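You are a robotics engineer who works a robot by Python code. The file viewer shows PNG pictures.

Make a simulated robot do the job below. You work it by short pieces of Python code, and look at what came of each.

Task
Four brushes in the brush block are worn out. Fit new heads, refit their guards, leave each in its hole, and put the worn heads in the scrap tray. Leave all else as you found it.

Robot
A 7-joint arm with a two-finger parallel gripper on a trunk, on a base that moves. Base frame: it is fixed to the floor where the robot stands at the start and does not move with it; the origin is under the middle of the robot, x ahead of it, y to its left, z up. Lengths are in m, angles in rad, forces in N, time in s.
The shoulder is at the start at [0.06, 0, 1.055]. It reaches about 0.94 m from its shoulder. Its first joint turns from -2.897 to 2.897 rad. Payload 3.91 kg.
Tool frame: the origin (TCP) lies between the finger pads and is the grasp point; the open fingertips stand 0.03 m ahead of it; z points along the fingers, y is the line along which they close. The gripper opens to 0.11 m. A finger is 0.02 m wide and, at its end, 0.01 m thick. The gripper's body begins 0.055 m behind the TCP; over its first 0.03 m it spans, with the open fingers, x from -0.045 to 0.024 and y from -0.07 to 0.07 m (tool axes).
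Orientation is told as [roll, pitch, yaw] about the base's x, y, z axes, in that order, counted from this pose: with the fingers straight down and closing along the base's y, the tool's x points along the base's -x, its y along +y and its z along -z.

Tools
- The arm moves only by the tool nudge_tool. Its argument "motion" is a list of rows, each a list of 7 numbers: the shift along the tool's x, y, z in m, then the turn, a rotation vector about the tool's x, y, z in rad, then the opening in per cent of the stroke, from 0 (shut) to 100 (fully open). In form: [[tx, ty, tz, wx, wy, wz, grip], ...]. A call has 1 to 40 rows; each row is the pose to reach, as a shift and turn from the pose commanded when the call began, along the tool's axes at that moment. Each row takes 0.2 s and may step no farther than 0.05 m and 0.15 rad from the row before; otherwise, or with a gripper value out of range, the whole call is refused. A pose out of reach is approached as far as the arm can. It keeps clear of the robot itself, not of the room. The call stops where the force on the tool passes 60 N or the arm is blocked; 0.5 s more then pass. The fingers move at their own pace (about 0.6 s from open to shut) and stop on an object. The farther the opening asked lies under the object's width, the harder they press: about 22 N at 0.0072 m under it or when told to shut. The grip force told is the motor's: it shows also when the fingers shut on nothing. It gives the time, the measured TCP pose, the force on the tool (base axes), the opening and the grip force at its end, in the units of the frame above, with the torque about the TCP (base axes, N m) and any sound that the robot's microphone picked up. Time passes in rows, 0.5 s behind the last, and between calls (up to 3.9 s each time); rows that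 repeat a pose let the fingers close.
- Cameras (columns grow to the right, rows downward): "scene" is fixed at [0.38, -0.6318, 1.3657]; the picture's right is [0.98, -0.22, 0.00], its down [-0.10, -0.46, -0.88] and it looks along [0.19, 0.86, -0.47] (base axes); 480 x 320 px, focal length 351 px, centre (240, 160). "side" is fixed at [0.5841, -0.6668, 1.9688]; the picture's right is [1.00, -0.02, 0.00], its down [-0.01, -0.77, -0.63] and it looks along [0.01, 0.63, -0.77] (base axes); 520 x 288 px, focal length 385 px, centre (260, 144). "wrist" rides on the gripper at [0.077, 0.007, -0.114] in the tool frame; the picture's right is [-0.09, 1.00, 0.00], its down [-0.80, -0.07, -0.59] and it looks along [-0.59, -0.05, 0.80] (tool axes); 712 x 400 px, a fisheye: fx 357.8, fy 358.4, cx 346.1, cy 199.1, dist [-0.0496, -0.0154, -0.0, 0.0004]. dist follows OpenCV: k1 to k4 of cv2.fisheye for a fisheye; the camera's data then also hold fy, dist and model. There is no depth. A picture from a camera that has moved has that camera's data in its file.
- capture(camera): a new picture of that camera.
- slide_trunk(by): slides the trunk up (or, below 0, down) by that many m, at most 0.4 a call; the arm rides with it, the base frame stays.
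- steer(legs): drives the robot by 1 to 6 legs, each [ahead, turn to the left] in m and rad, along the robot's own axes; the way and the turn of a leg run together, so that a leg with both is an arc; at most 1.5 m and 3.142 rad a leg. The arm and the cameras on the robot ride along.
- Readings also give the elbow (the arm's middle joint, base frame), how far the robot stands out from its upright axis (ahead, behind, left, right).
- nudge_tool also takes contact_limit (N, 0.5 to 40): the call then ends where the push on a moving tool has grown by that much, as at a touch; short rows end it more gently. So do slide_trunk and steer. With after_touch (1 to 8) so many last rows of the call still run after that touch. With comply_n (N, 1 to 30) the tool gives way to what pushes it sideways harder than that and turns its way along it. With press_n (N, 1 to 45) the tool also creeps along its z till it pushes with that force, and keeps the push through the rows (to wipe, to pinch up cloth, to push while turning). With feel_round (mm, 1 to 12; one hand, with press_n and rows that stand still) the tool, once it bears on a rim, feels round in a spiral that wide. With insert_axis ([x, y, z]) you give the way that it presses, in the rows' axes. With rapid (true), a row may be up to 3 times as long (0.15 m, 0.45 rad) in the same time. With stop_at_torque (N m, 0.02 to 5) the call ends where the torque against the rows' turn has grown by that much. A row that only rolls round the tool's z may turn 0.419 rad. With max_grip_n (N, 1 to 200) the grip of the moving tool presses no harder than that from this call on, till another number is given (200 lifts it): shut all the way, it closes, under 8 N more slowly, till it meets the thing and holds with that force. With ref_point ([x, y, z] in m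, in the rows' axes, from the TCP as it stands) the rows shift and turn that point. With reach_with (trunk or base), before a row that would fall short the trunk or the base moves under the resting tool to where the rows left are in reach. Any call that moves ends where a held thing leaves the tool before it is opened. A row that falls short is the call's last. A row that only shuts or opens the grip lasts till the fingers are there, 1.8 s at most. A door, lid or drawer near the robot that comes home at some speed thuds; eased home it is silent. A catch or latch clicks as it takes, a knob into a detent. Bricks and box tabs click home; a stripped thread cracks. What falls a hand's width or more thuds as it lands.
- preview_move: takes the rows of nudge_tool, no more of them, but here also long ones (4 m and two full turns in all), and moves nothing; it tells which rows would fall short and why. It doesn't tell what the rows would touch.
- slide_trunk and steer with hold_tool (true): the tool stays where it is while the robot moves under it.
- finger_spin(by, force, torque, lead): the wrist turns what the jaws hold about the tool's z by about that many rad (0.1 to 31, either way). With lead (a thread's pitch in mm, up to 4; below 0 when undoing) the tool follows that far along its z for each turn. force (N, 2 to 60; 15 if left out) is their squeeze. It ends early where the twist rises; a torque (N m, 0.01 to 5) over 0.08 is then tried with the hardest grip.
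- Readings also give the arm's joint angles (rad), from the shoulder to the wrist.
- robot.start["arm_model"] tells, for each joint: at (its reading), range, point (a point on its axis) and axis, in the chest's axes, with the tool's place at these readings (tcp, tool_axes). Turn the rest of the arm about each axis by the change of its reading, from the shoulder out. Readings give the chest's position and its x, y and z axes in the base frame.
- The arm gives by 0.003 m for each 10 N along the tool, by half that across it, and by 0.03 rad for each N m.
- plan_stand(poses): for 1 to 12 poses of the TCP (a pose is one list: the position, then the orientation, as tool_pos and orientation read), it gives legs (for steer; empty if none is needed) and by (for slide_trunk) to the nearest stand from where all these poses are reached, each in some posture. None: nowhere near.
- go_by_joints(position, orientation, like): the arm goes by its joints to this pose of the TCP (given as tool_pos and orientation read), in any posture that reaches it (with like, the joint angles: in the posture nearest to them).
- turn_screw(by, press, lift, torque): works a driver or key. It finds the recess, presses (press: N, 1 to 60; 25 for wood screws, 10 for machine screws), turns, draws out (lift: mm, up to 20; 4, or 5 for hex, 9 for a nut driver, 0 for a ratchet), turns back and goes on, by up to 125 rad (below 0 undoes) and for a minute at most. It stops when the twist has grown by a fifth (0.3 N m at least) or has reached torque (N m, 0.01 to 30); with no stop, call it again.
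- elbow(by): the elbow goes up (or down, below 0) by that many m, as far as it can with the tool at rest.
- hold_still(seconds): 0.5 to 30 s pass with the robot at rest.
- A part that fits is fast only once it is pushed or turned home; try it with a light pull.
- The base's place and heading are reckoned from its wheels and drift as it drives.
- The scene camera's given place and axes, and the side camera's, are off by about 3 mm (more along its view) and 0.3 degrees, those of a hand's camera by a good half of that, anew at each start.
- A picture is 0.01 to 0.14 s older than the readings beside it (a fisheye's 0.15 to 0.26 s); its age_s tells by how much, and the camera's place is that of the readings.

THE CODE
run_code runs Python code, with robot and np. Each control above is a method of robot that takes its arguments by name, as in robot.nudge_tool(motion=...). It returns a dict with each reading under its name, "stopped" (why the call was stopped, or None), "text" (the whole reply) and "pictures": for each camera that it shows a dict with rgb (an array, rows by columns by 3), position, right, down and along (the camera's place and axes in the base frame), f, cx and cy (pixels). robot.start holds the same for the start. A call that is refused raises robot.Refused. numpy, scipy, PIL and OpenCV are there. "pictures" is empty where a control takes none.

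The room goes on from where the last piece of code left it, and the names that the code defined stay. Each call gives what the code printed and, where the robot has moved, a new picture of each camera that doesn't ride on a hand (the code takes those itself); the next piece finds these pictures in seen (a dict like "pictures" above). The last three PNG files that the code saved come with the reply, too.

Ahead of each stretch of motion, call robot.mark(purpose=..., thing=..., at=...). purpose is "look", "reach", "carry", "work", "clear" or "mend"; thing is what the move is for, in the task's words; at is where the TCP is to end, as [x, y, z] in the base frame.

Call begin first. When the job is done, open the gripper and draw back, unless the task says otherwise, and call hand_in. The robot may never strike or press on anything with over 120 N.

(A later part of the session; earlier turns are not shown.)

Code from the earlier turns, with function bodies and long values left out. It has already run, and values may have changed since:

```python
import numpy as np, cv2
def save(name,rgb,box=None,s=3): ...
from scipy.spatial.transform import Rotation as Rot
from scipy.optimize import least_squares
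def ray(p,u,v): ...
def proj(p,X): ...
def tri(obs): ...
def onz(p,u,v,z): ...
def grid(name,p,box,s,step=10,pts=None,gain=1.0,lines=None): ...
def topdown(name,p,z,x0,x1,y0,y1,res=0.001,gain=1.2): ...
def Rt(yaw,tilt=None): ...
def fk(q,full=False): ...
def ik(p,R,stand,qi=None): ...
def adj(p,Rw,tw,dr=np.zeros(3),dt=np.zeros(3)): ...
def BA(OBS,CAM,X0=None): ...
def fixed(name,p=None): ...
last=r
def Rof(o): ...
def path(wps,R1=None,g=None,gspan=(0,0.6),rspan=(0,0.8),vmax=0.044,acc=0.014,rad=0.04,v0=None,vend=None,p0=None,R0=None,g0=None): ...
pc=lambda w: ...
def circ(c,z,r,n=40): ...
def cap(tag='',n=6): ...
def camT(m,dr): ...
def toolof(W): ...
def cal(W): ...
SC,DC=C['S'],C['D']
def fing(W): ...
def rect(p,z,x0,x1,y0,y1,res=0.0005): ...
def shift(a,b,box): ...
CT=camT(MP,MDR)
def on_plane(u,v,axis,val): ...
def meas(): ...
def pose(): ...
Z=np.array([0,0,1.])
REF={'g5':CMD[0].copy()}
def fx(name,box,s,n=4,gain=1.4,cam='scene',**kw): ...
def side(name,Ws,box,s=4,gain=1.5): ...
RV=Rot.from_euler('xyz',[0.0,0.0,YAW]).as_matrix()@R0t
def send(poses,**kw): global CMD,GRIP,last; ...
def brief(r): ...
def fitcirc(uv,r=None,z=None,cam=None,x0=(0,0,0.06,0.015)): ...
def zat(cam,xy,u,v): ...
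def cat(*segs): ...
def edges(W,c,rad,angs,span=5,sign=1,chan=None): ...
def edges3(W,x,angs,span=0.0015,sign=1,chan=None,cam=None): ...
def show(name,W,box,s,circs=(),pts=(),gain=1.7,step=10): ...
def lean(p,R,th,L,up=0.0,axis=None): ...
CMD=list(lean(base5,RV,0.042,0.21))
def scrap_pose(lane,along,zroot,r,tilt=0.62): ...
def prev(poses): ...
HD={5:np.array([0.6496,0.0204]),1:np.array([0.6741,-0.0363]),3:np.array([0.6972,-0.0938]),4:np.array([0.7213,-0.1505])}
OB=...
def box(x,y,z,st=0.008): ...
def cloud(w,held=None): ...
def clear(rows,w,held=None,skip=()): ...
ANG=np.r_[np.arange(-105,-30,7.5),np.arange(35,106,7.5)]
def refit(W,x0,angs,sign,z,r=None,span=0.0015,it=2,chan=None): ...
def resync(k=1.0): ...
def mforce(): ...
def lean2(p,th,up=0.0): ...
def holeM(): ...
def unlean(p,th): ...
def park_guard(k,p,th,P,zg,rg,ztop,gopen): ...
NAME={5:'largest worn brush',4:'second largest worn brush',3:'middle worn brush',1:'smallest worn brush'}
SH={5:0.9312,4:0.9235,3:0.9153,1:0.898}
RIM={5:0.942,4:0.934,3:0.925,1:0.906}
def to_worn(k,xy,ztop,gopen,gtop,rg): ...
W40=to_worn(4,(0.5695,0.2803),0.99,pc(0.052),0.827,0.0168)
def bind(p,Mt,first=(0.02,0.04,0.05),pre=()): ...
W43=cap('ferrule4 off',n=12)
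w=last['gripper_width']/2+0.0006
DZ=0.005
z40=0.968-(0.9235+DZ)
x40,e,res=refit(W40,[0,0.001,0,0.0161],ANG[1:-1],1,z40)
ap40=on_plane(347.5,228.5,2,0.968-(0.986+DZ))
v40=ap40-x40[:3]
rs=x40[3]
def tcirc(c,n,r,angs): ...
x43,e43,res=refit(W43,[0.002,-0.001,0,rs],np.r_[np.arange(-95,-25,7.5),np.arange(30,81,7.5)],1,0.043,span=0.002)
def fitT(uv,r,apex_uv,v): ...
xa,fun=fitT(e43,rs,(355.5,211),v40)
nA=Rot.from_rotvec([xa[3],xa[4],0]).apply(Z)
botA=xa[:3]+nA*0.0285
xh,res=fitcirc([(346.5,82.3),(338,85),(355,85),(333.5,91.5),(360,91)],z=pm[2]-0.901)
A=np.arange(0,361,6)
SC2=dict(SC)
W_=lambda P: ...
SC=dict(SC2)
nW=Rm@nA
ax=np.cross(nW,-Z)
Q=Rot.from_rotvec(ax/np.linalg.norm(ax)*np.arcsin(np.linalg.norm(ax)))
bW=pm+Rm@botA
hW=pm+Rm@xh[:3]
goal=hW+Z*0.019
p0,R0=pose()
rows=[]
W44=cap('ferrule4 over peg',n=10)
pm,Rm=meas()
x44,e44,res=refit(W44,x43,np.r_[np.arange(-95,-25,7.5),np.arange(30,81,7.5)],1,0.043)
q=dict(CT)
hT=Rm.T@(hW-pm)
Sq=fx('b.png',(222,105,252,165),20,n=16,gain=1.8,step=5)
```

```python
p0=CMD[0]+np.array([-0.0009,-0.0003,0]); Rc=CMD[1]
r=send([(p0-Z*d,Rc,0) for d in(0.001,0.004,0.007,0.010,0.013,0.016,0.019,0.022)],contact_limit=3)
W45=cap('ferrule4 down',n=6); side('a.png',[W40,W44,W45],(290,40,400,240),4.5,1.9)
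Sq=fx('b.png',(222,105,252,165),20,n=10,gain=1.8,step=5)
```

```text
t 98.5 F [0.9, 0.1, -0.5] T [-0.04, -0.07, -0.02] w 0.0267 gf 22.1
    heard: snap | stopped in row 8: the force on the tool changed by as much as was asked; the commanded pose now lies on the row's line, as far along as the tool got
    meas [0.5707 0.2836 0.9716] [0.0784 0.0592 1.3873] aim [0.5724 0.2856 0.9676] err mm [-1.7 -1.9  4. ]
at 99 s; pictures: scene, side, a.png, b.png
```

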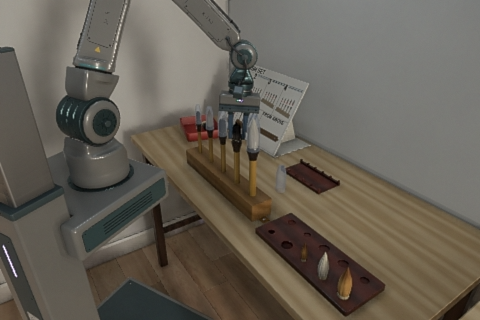

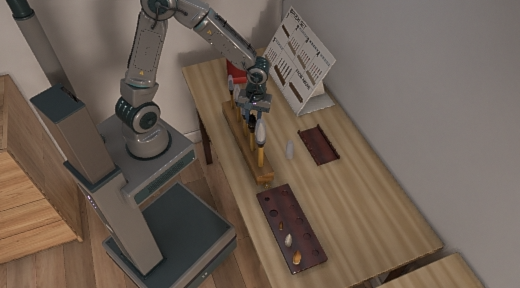

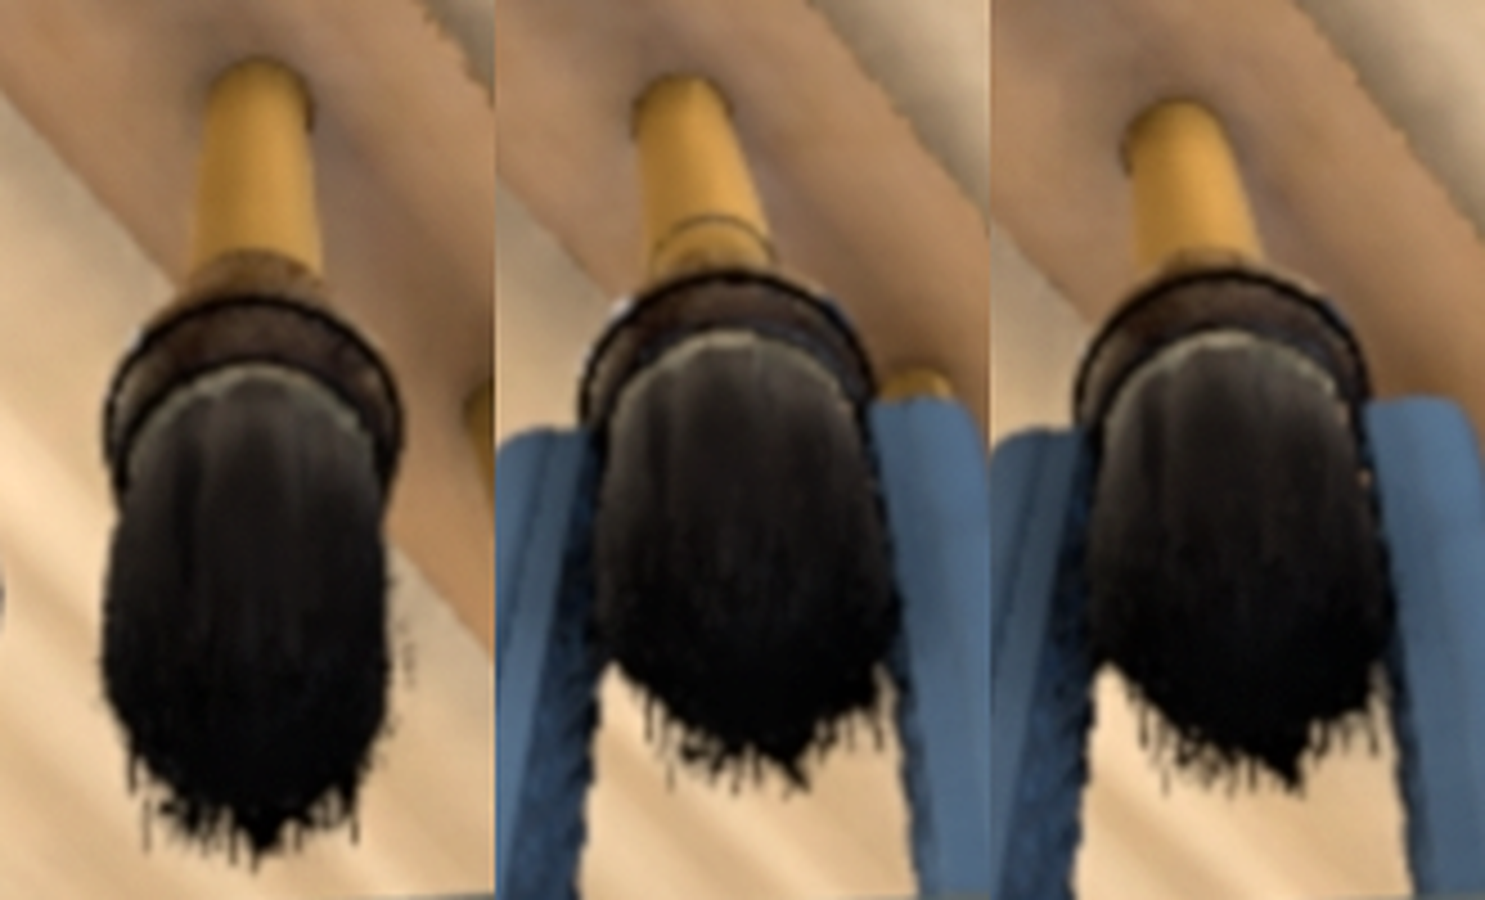

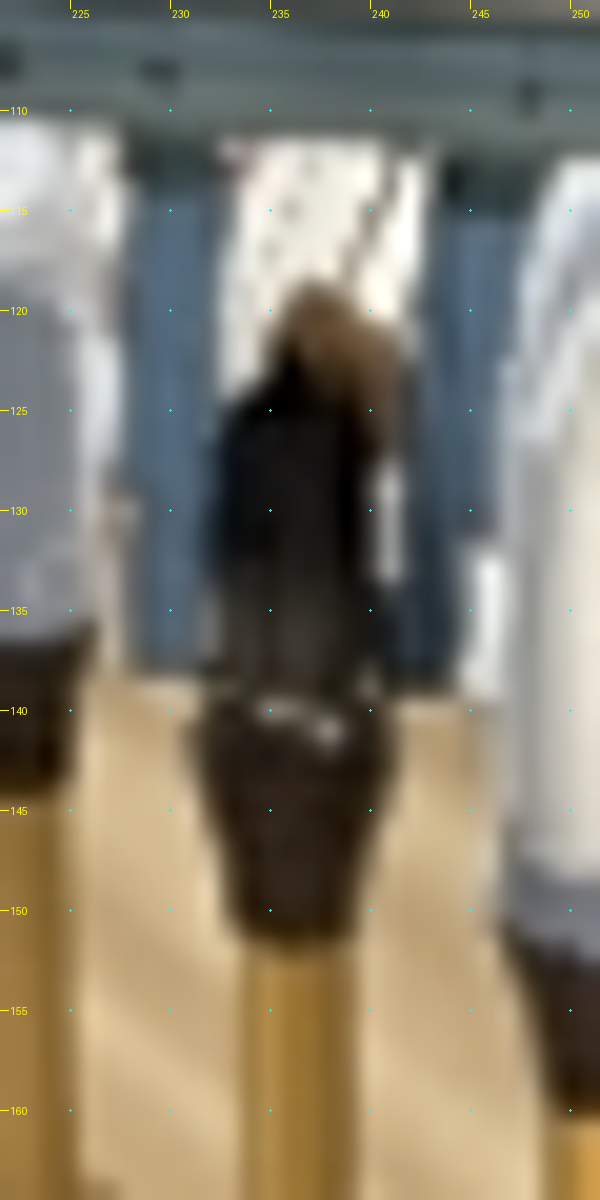

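```python
resync(); pm,Rm=meas(); c=pm+Rm@xa[:3]; print(c.round(4))
g=pc(0.048); p0,R0=pose(); gp=np.array([c[0]+0.0005,c[1]+0.0005,0.978])
robot.mark(purpose='mend',thing=NAME[4]+': worn head, gripped anew',at=list(gp))
rv=Rot.from_matrix(RV@R0.T).as_rotvec()
send([(p0,R0,g)]+[(p0+(gp-p0)*f,Rot.from_rotvec(rv*f).as_matrix()@R0,g) for f in(0.5,1.0)])
resync(0.7); W46=cap('at worn4 again'); pm,Rm=meas()
xf,e,res=refit(W46,[0,0,0,0.0161],ANG[1:-1],1,pm[2]-SH[4],span=0.0025); print('shoulder',xf.round(5),res)
show('a.png',W46,(280,60,410,250),5,[xf],e,gain=1.8)
Sq=fx('b.png',(222,105,252,165),16,n=10,gain=1.8,step=5)
```

```text
[0.5681 0.2777 0.9305]
t 99.8 F [0.0, 0.2, -0.1] T [0.01, 0.02, 0.04] w 0.0476 gf 0.0
    meas [0.5694 0.2798 0.9784] [-6.5000e-03  7.0000e-04  1.3861e+00] aim [0.5686 0.2782 0.978 ] err mm [0.8 1.7 0.4]
shoulder [-0.00097  0.00082  0.0499   0.01625] 0.0923529411764706
at 100 s; pictures: scene, side, a.png, b.png
```

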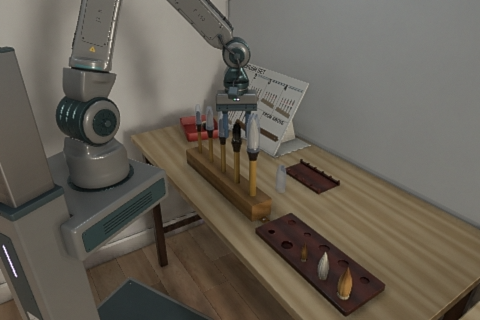

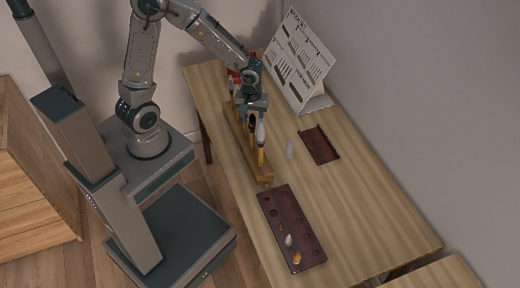

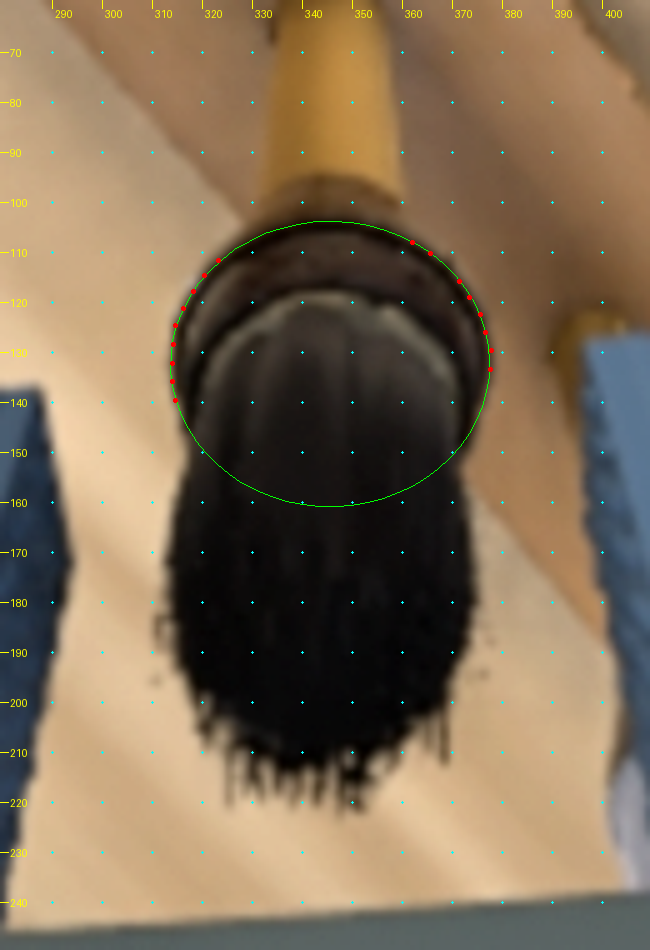

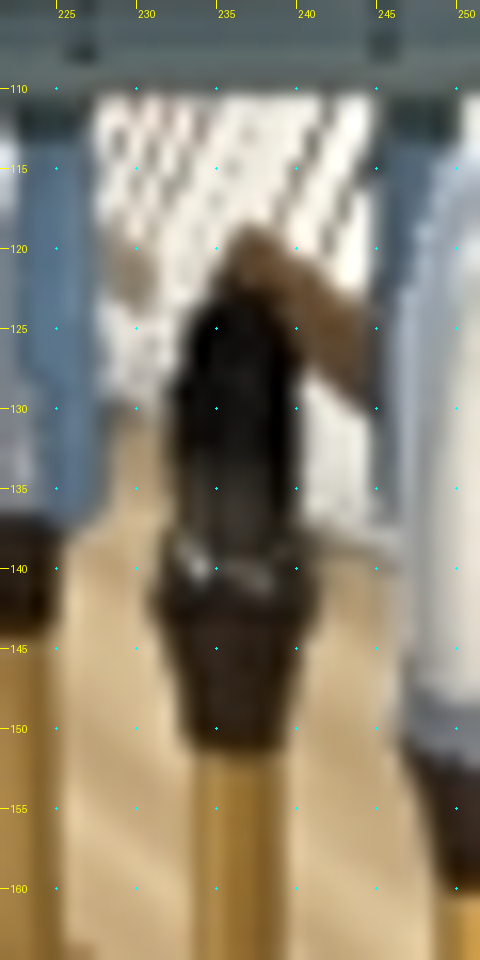

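```python
ph=CMD[0]+RV@np.array([-0.0008,0.0004,0]); REF['h4']=ph.copy()
robot.mark(purpose='work',thing=NAME[4]+': worn head',at=list(ph+Z*0.007))
send([(ph,RV,0),(ph,RV,0),(ph,RV,0),(ph-Z*0.004,RV,0)])
assert last['gripper_width']<0.026
th=bind(ph,0.5,first=(0.02,0.04,0.052))
W47=cap('h4 bound',n=3)
send([(*lean2(ph,th,u),0) for u in(0.002,0.004,0.006,0.007)])
W48=cap('h4 pulled',n=3); side('a.png',[W46,W47,W48],(290,30,400,240),4.5,1.8)
Sq=fx('b.png',(218,105,252,165),16,n=10,gain=1.8,step=5)
```

```text
t 101.1 F [-0.1, -0.5, 10.5] T [-0.03, -0.04, -0.04] w 0.0237 gf 22.3
    meas [0.5698 0.2794 0.978 ] [-9.2000e-03  1.0000e-03  1.3869e+00] aim [0.5689 0.2802 0.9743] err mm [ 0.9 -0.9  3.7]
t 102.0 F [2.2, -0.8, 3.4] T [-0.02, -0.13, 0.02] w 0.0237 gf 23.0
    meas [0.5602 0.2814 0.9776] [-5.7000e-02  8.0000e-04  1.3862e+00] aim [0.558  0.2822 0.978 ] err mm [ 2.2 -0.8 -0.4]
   th 0.052 M [0.15 0.34 0.02]
t 102.7 F [2.6, -0.9, 2.9] T [-0.04, -0.24, -0.03] w 0.0237 gf 21.6
    meas [0.5584 0.2817 0.9778] [-6.0700e-02  8.0000e-04  1.3884e+00] aim [0.557  0.2824 0.978 ] err mm [ 1.4 -0.7 -0.1]
   th 0.057 M [ 0.15  0.31 -0.03]
t 103.2 F [2.3, -1.5, 3.1] T [-0.07, -0.17, -0.01] w 0.0237 gf 21.9
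    meas [0.558  0.2812 0.9776] [-6.6900e-02  1.0000e-04  1.3873e+00] aim [0.5559 0.2826 0.9779] err mm [ 2.  -1.4 -0.3]
   th 0.062 M [ 0.25  0.32 -0.01]
t 103.7 F [4.4, -1.9, 6.1] T [-0.09, -0.18, -0.02] w 0.0237 gf 22.0
    meas [0.5565 0.2818 0.978 ] [-6.9200e-02  8.0000e-04  1.3856e+00] aim [0.5549 0.2828 0.9778] err mm [ 1.6 -1.   0.2]
   th 0.067 M [ 0.31  0.76 -0.02]
t 104.8 F [5.3, -1.6, -5.4] T [-0.06, -0.26, 0.02] w 0.0236 gf 22.1
    meas [0.5561 0.2817 0.9809] [-6.6200e-02  1.1000e-03  1.3866e+00] aim [0.5544 0.2829 0.9848] err mm [ 1.7 -1.2 -3.9]
at 105 s; pictures: scene, side, a.png, b.png
```

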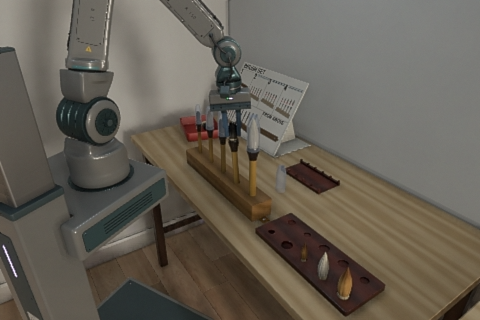

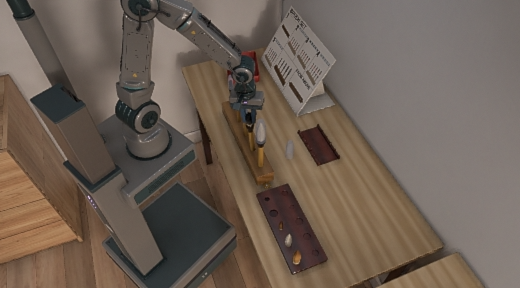

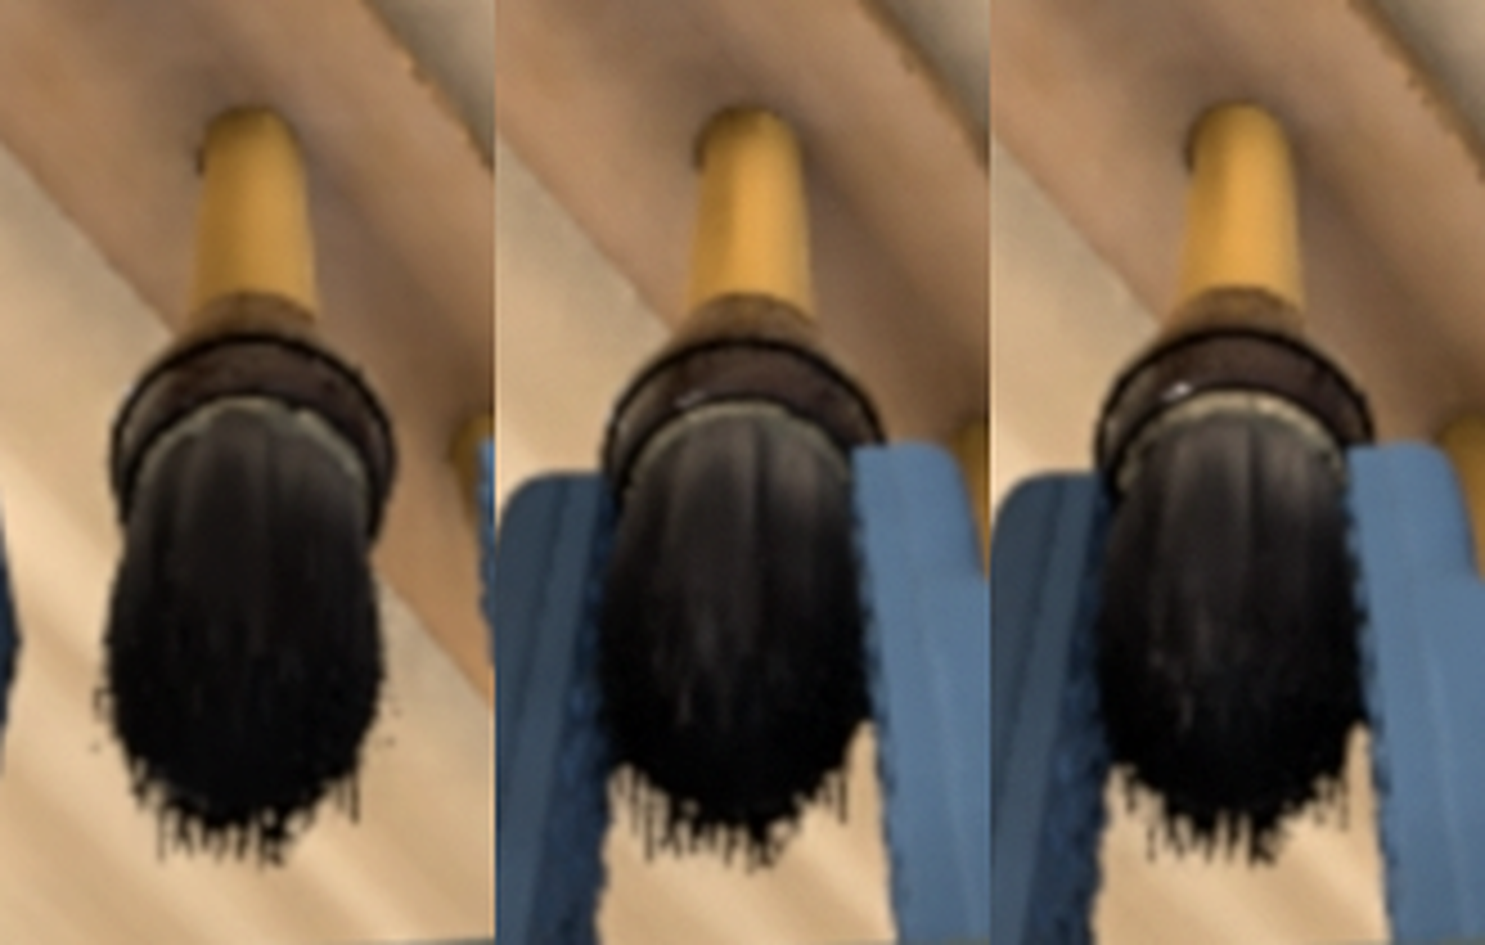

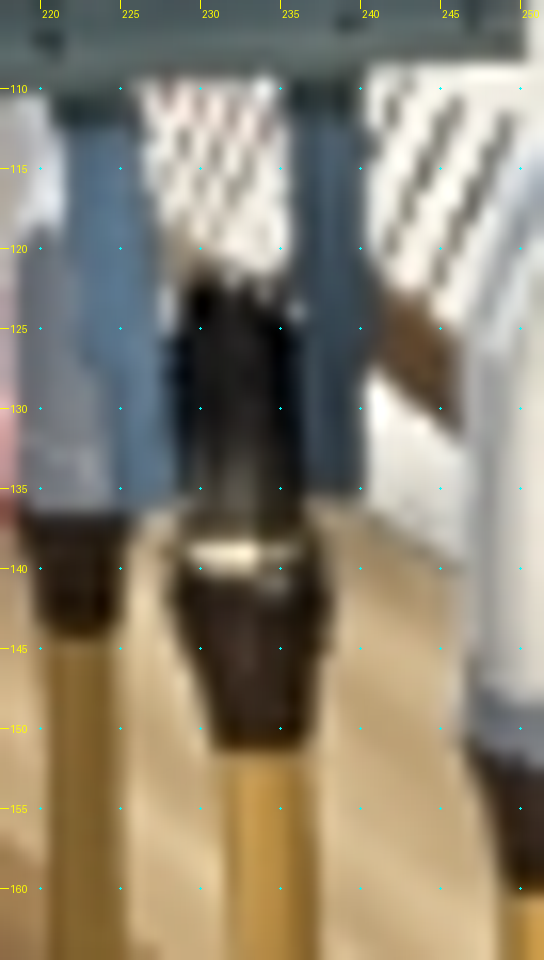

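```python
send([(*lean2(ph,0.065,u),0) for u in(0.009,0.011)])
popped='pop' in last['text']; print(popped)
if popped:
    robot.mark(purpose='carry',thing=NAME[4]+': worn head',at=[0.48,0.84,0.79])
    send([(*lean2(ph,t,u),0) for t,u in((0.045,0.009),(0.02,0.009),(0.0,0.010),(0,0.016),(0,0.024),(0,0.030))])
W49=cap('worn4 out'); show('a.png',W49,(280,30,410,250),5,gain=1.8)
q=fx('b.png',(215,100,265,190),12,n=8,gain=1.8,step=5)
```

```text
t 105.7 F [4.9, -1.3, -2.1] T [-0.04, -0.15, -0.01] w 0.0236 gf 21.8
    meas [0.5565 0.2825 0.9863] [-0.0653  0.003   1.3863] aim [0.5546 0.2828 0.9888] err mm [ 1.9 -0.3 -2.6]
False
at 106 s; pictures: scene, side, a.png, b.png
```

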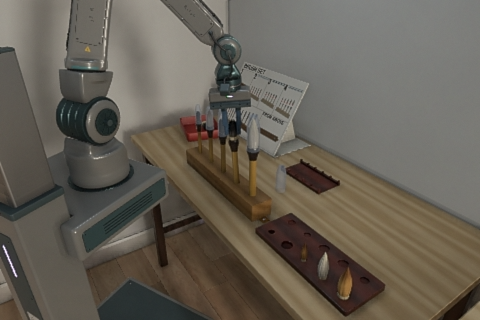

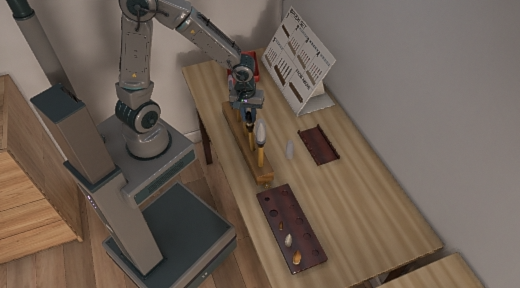

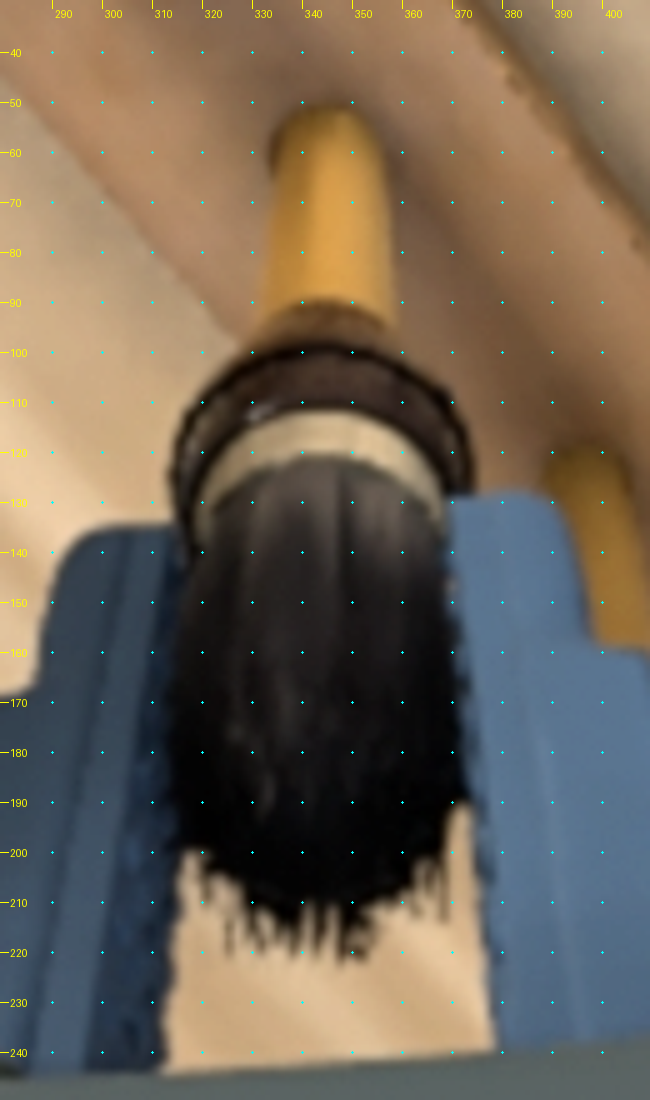

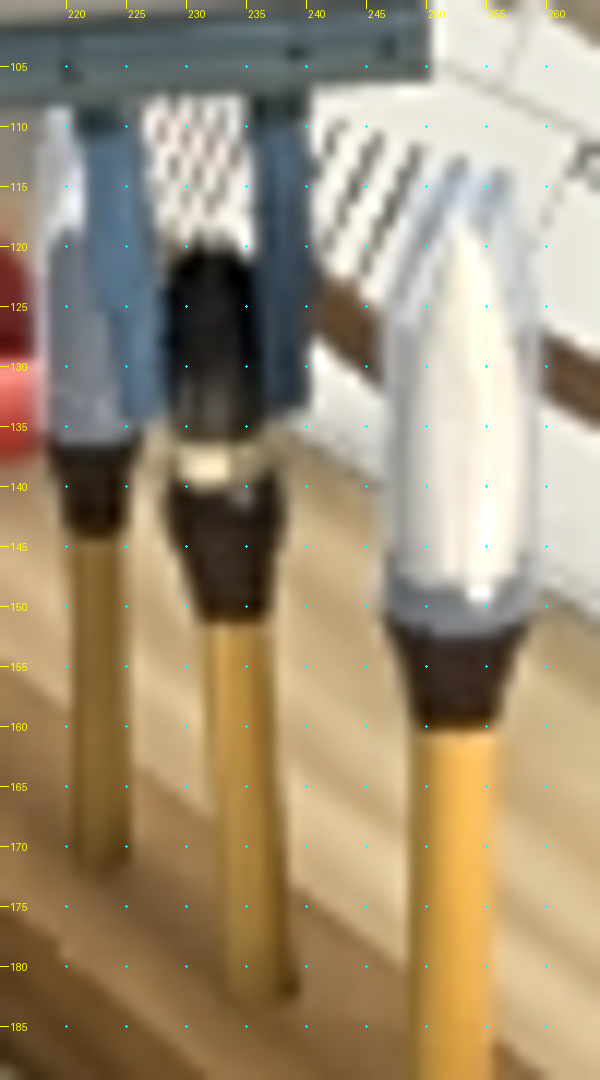

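```python
robot.mark(purpose='carry',thing=NAME[4]+': worn head',at=[0.48,0.84,0.79])
send([(*lean2(ph,t,u),0) for t,u in((0.045,0.008),(0.02,0.008),(0.0,0.009),(0,0.015),(0,0.023),(0,0.028))])
W49=cap('worn4 out'); show('a.png',W49,(280,30,410,250),5,gain=1.8)
q=fx('b.png',(215,100,265,190),12,n=8,gain=1.8,step=5)
```

```text
t 107.3 F [-0.8, -0.5, -0.7] T [0.01, -0.01, 0.02] w 0.0231 gf 22.0
    meas [0.567  0.2807 1.0056] [-0.0055  0.0016  1.3881] aim [0.5689 0.2802 1.0063] err mm [-2.   0.5 -0.7]
at 107 s; pictures: scene, side, a.png, b.png
```

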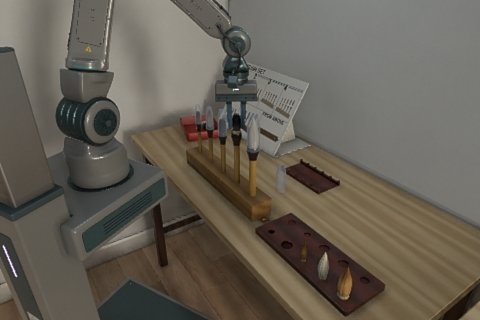

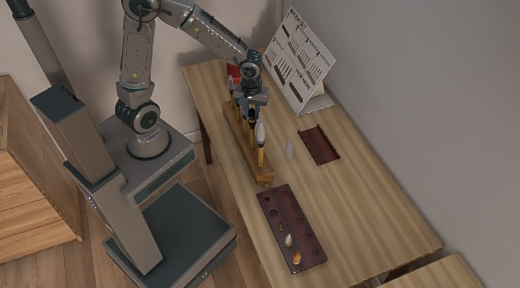

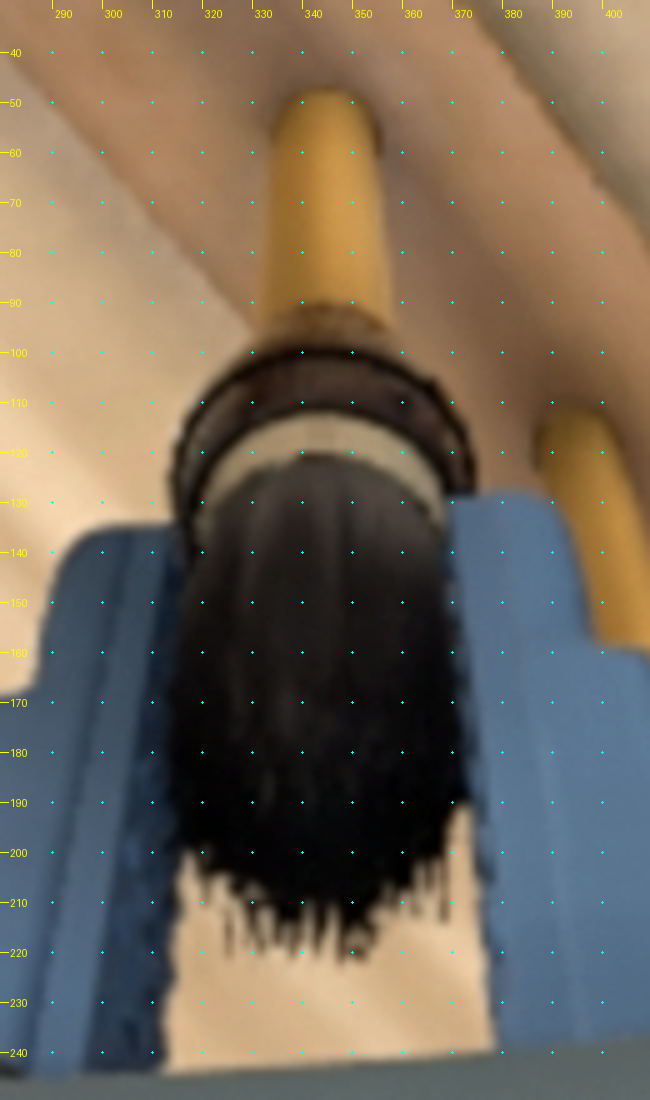

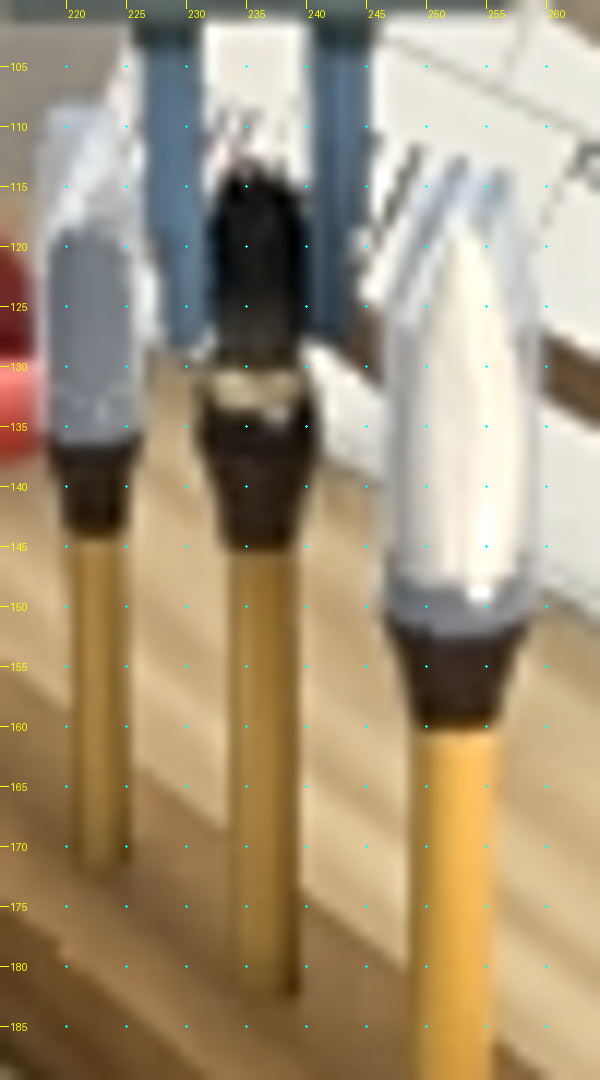

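```python
robot.mark(purpose='mend',thing=NAME[4]+': worn head',at=list(ph+Z*0.016))
send([(*lean2(ph,t,u),0) for t,u in((0,0.021),(0.01,0.013),(0.035,0.010),(0.055,0.010),(0.064,0.010),(0.064,0.012),(0.064,0.0145),(0.064,0.017))])
print(holeM())
W50=cap('worn4 pull2',n=3); show('a.png',W50,(280,30,410,250),5,gain=1.8)
q=fx('b.png',(215,100,265,190),12,n=8,gain=1.8,step=5)
```

```text
t 109.3 F [0.4, -0.4, -1.0] T [-0.03, 0.02, -0.03] w 0.0231 gf 21.9
    heard: pop
    meas [0.5543 0.2831 0.995 ] [-5.1800e-02  1.3000e-03  1.3858e+00] aim [0.5544 0.2829 0.9948] err mm [-0.2  0.3  0.2]
(array([ 0.06193707,  0.11193707, -0.03      ]), np.float64(0.12793008609268636))
at 110 s; pictures: scene, side, a.png, b.png
```

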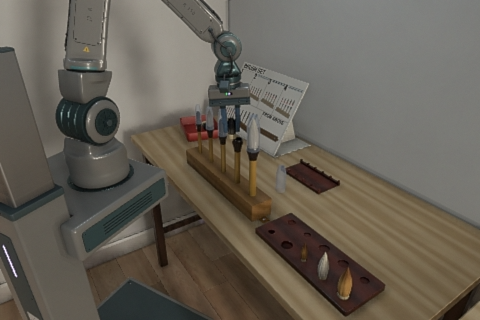

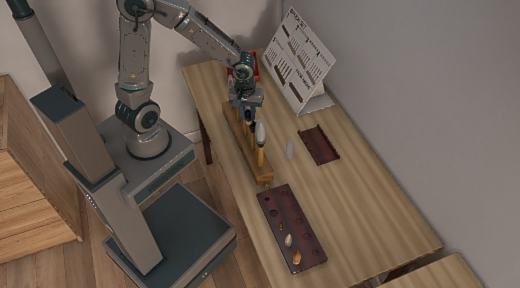

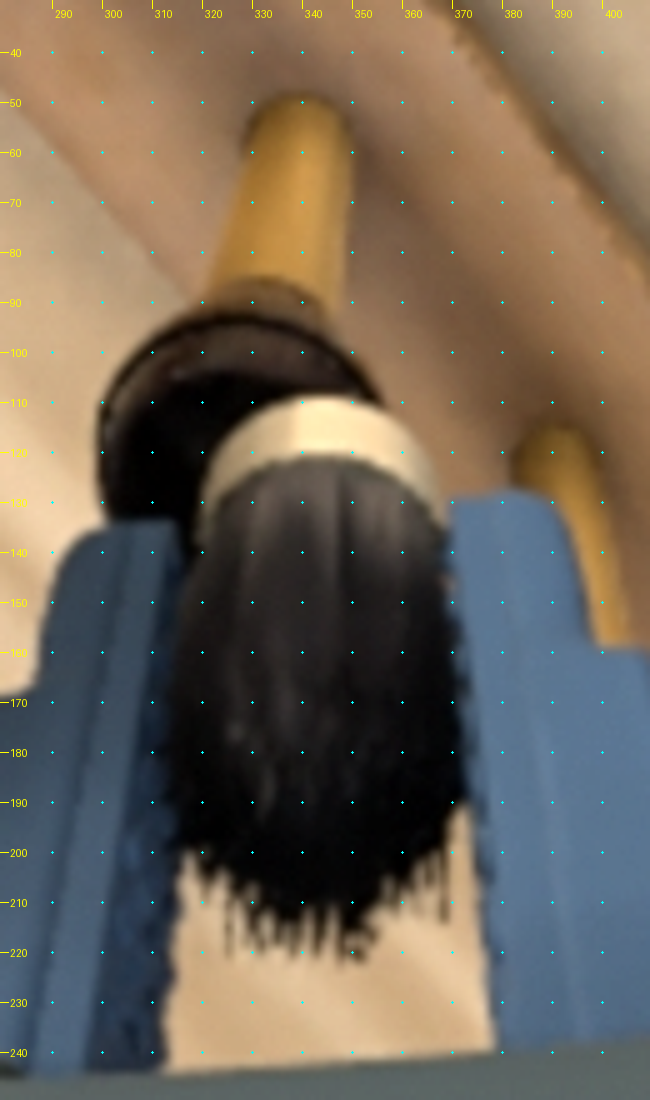

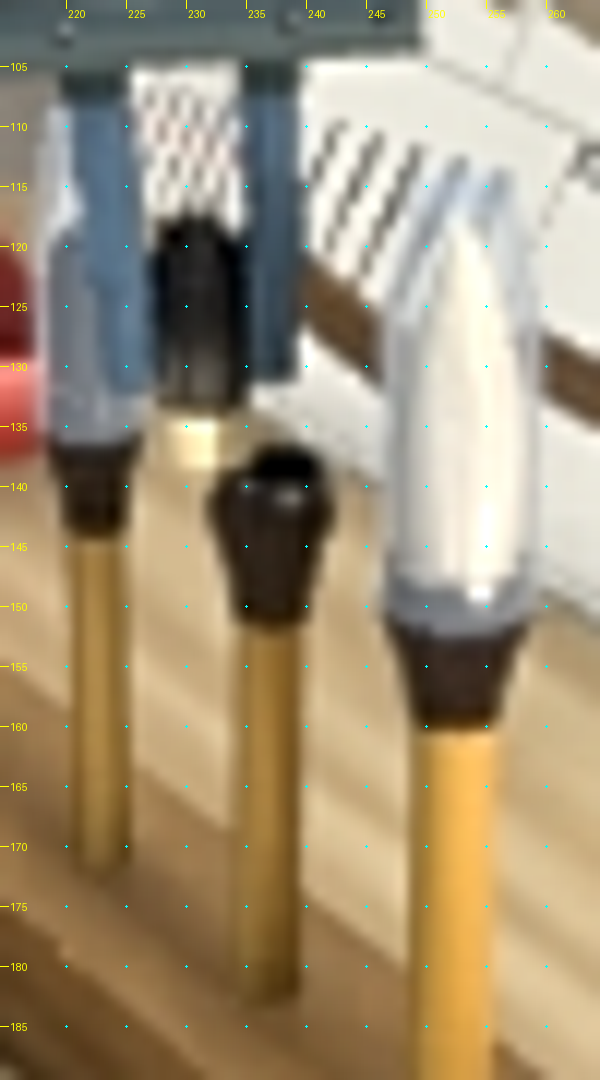

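```python
Dq=fx('a.png',(218,44,268,90),20,n=8,gain=1.6,step=5,cam='side')
W50=cap('worn4 out rest',n=4); pm,Rm=meas()
xf,e,res=refit(W50,[0.0,-0.014,0,0.0161],np.arange(-100,40,7.5),1,pm[2]-SH[4],span=0.004,it=3); print(xf.round(4),res,(pm+Rm@xf[:3]).round(4))
show('b.png',W50,(280,70,390,160),8,[xf],e,gain=1.8)
```

```text
[-0.006  -0.0068  0.0666  0.0222] 0.548421052631579 [0.5652 0.2878 0.9289]
at 110 s; pictures: a.png, b.png
```

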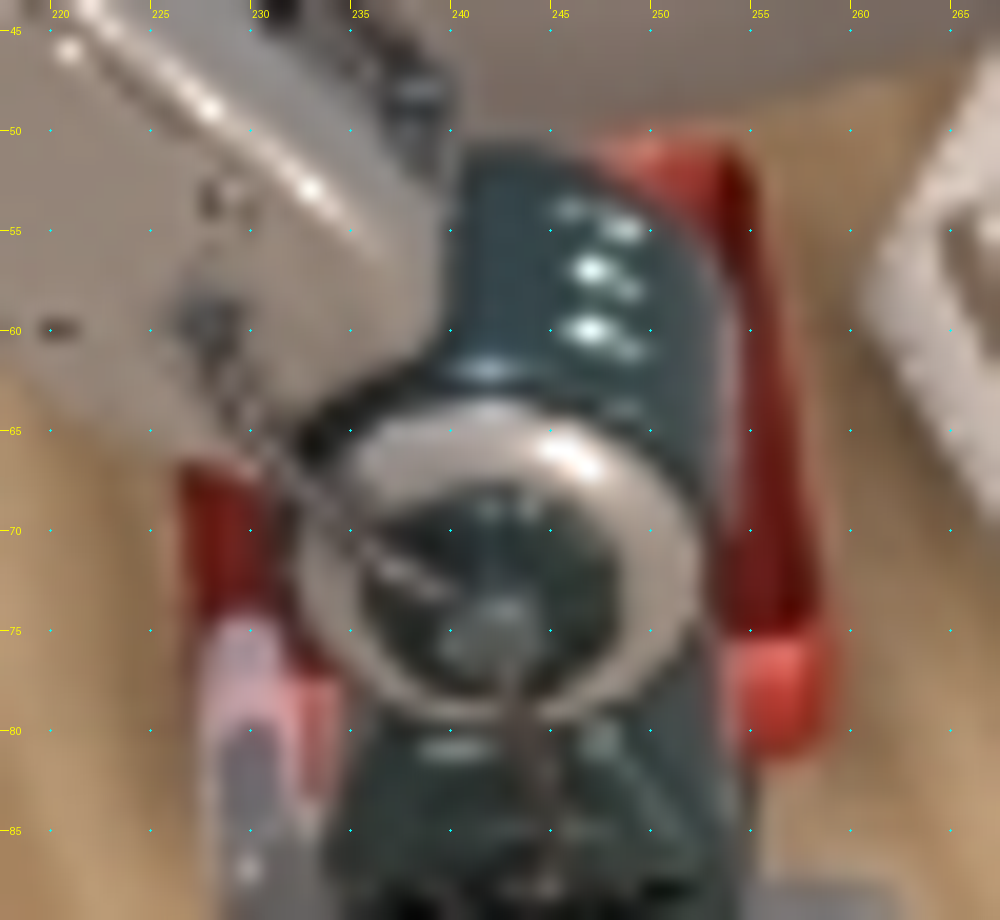

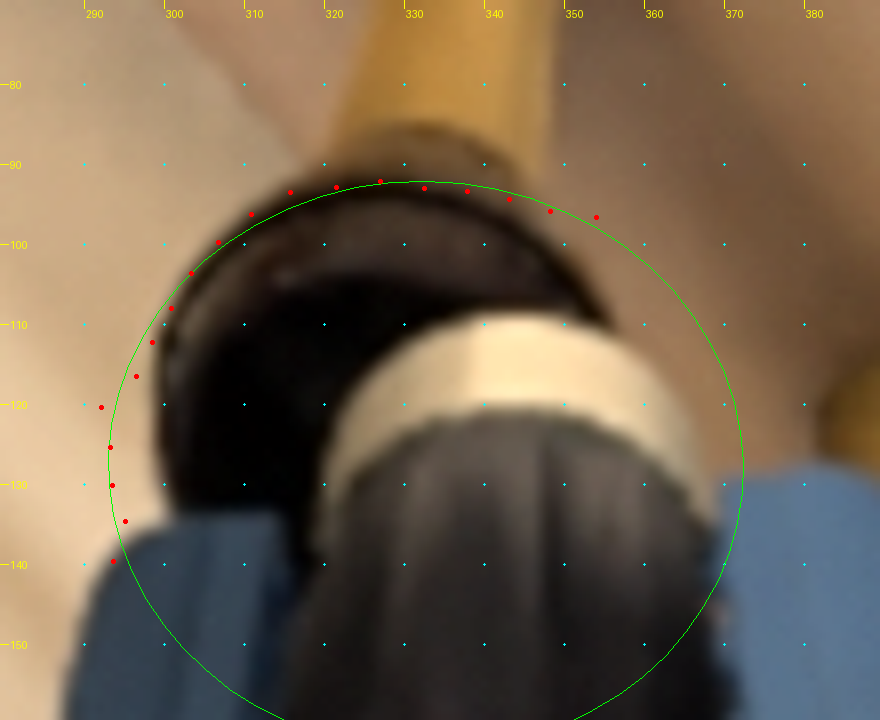

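```python
OB['b4']=[np.array([0.570,0.280]),RIM[4]+0.001,0.017]
for k in('n1','n3','n4','park'): OB[k][1]+=DZ
def to_scrap(k,lane,along,zroot,r,zfly,via):
    ps,Rs=scrap_pose(lane,along,zroot,r); ps=ps+Z*0.0005
    robot.mark(purpose='carry',thing=NAME[k]+': worn head',at=list(ps))
    p0=CMD[0].copy()
    rows=path([[*p0[:2],zfly],via,ps],Rs,rad=[0.035,0.15],rspan=(0.15,0.85),v0=0.012,vend=0.005)
    c=clear(rows[1:],2*r,(r,zroot),skip=('b%d'%k,)); print(len(rows),c); assert all(v[0]>=0.012 for v in c.values())
    send(rows); return ps,Rs
ps,Rs=to_scrap(4,-0.027,0.056,0.0505,0.0122,1.095,[0.53,0.66,1.04])
W51=cap('worn4 in tray',n=2); save('w.png',W51['rgb'],s=1.5)
```

```text
21 {'b2': (0.032, 5), 'b3': (0.023, 4), 'b5': (0.038, 0)}
t 114.2 F [0.4, 0.6, 0.4] T [-0.03, -0.01, 0.05] w 0.0231 gf 22.3
    meas [0.4745 0.833  0.7933] [-0.0028 -0.6188  1.7025] aim [0.4738 0.8329 0.7947] err mm [ 0.8  0.1 -1.4]
at 114 s; pictures: scene, side, w.png
```

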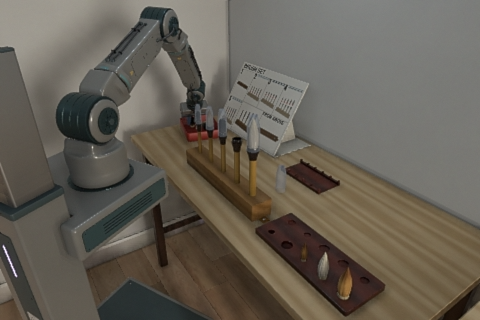

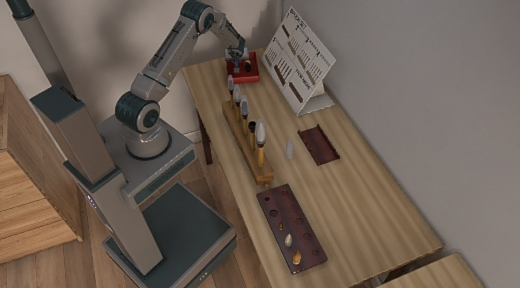

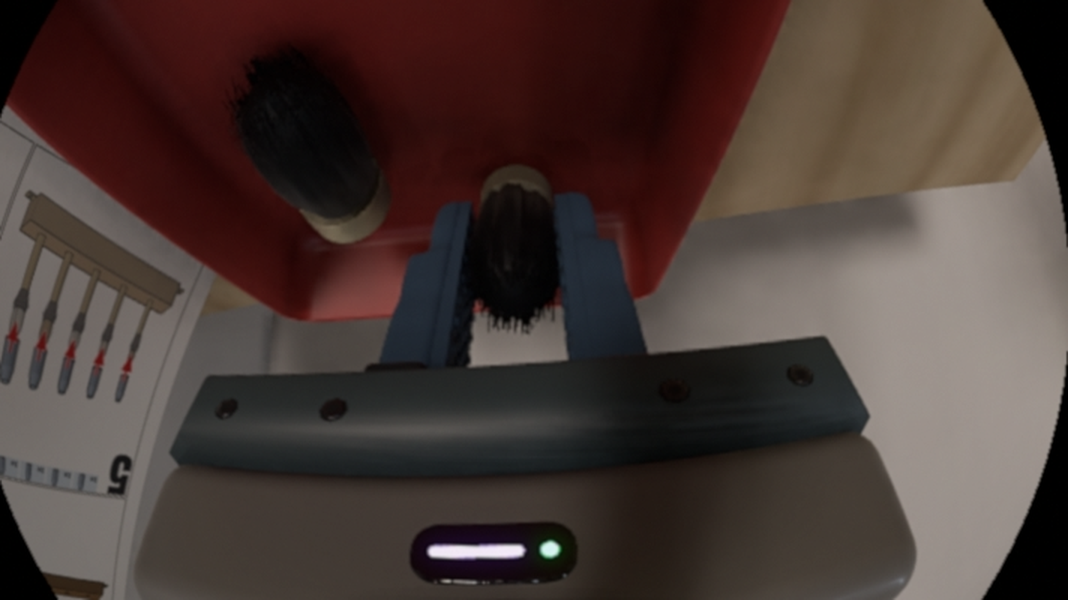

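```python
for k in HD: HD[k]=HD[k]+np.array([-0.0028,-0.0005])
def scrap_to_new(k,ps,Rs,g1,g2,zg):
    robot.mark(purpose='clear',thing=NAME[k]+': worn head',at=list(ps))
    send([(ps,Rs,g1)])
    Wt=cap('worn%d released'%k,n=2)
    gp=np.array([*HD[k],zg])
    robot.mark(purpose='reach',thing=NAME[k]+': new head',at=list(gp))
    r2=path([ps-Rs[:,2]*0.06+Z*0.04,[0.57,0.56,1.095],[0.645,0.14,1.095],[*HD[k],0.95],gp],RV,g=g2,g0=g1,gspan=(0.25,0),rad=[0.04,0.12,0.1,0.06],rspan=(0.08,0.6),vend=0.006,vmax=0.048)
    c=clear(r2,g2*0.0011); print(len(r2),c); assert all(v[0]>=0.012 for kk,v in c.items() if kk!='n%d'%k)
    send(r2); resync(0.7)
    return Wt,cap('at new%d'%k)
Wt,W52=scrap_to_new(4,ps,Rs,pc(0.040),pc(0.054),0.795)
save('b.png',Wt['rgb'],s=1.2)
pm,Rm=meas()
show('a.png',W52,(280,80,410,250),6,gain=1.6)
```

```text
t 114.7 F [-0.1, 0.2, 0.5] T [0.05, 0.01, -0.02] w 0.04 gf 0.0
    mean force: [0.41, -0.42, 0.1]
    meas [0.4746 0.8323 0.7928] [-0.0053 -0.6177  1.7031] aim [0.4738 0.8329 0.7947] err mm [ 0.9 -0.6 -1.9]
31 {'b5': (0.02, 18), 'n3': (0.021, 30), 'n4': (0.009, 27)}
t 121.5 F [0.6, 0.1, -0.7] T [0.02, 0.01, 0.02] w 0.0541 gf 0.0
    meas [ 0.7201 -0.1534  0.7957] [-4.0000e-03  7.0000e-04  1.3874e+00] aim [ 0.7185 -0.151   0.795 ] err mm [ 1.6 -2.4  0.7]
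at 122 s; pictures: scene, side, b.png, a.png
```

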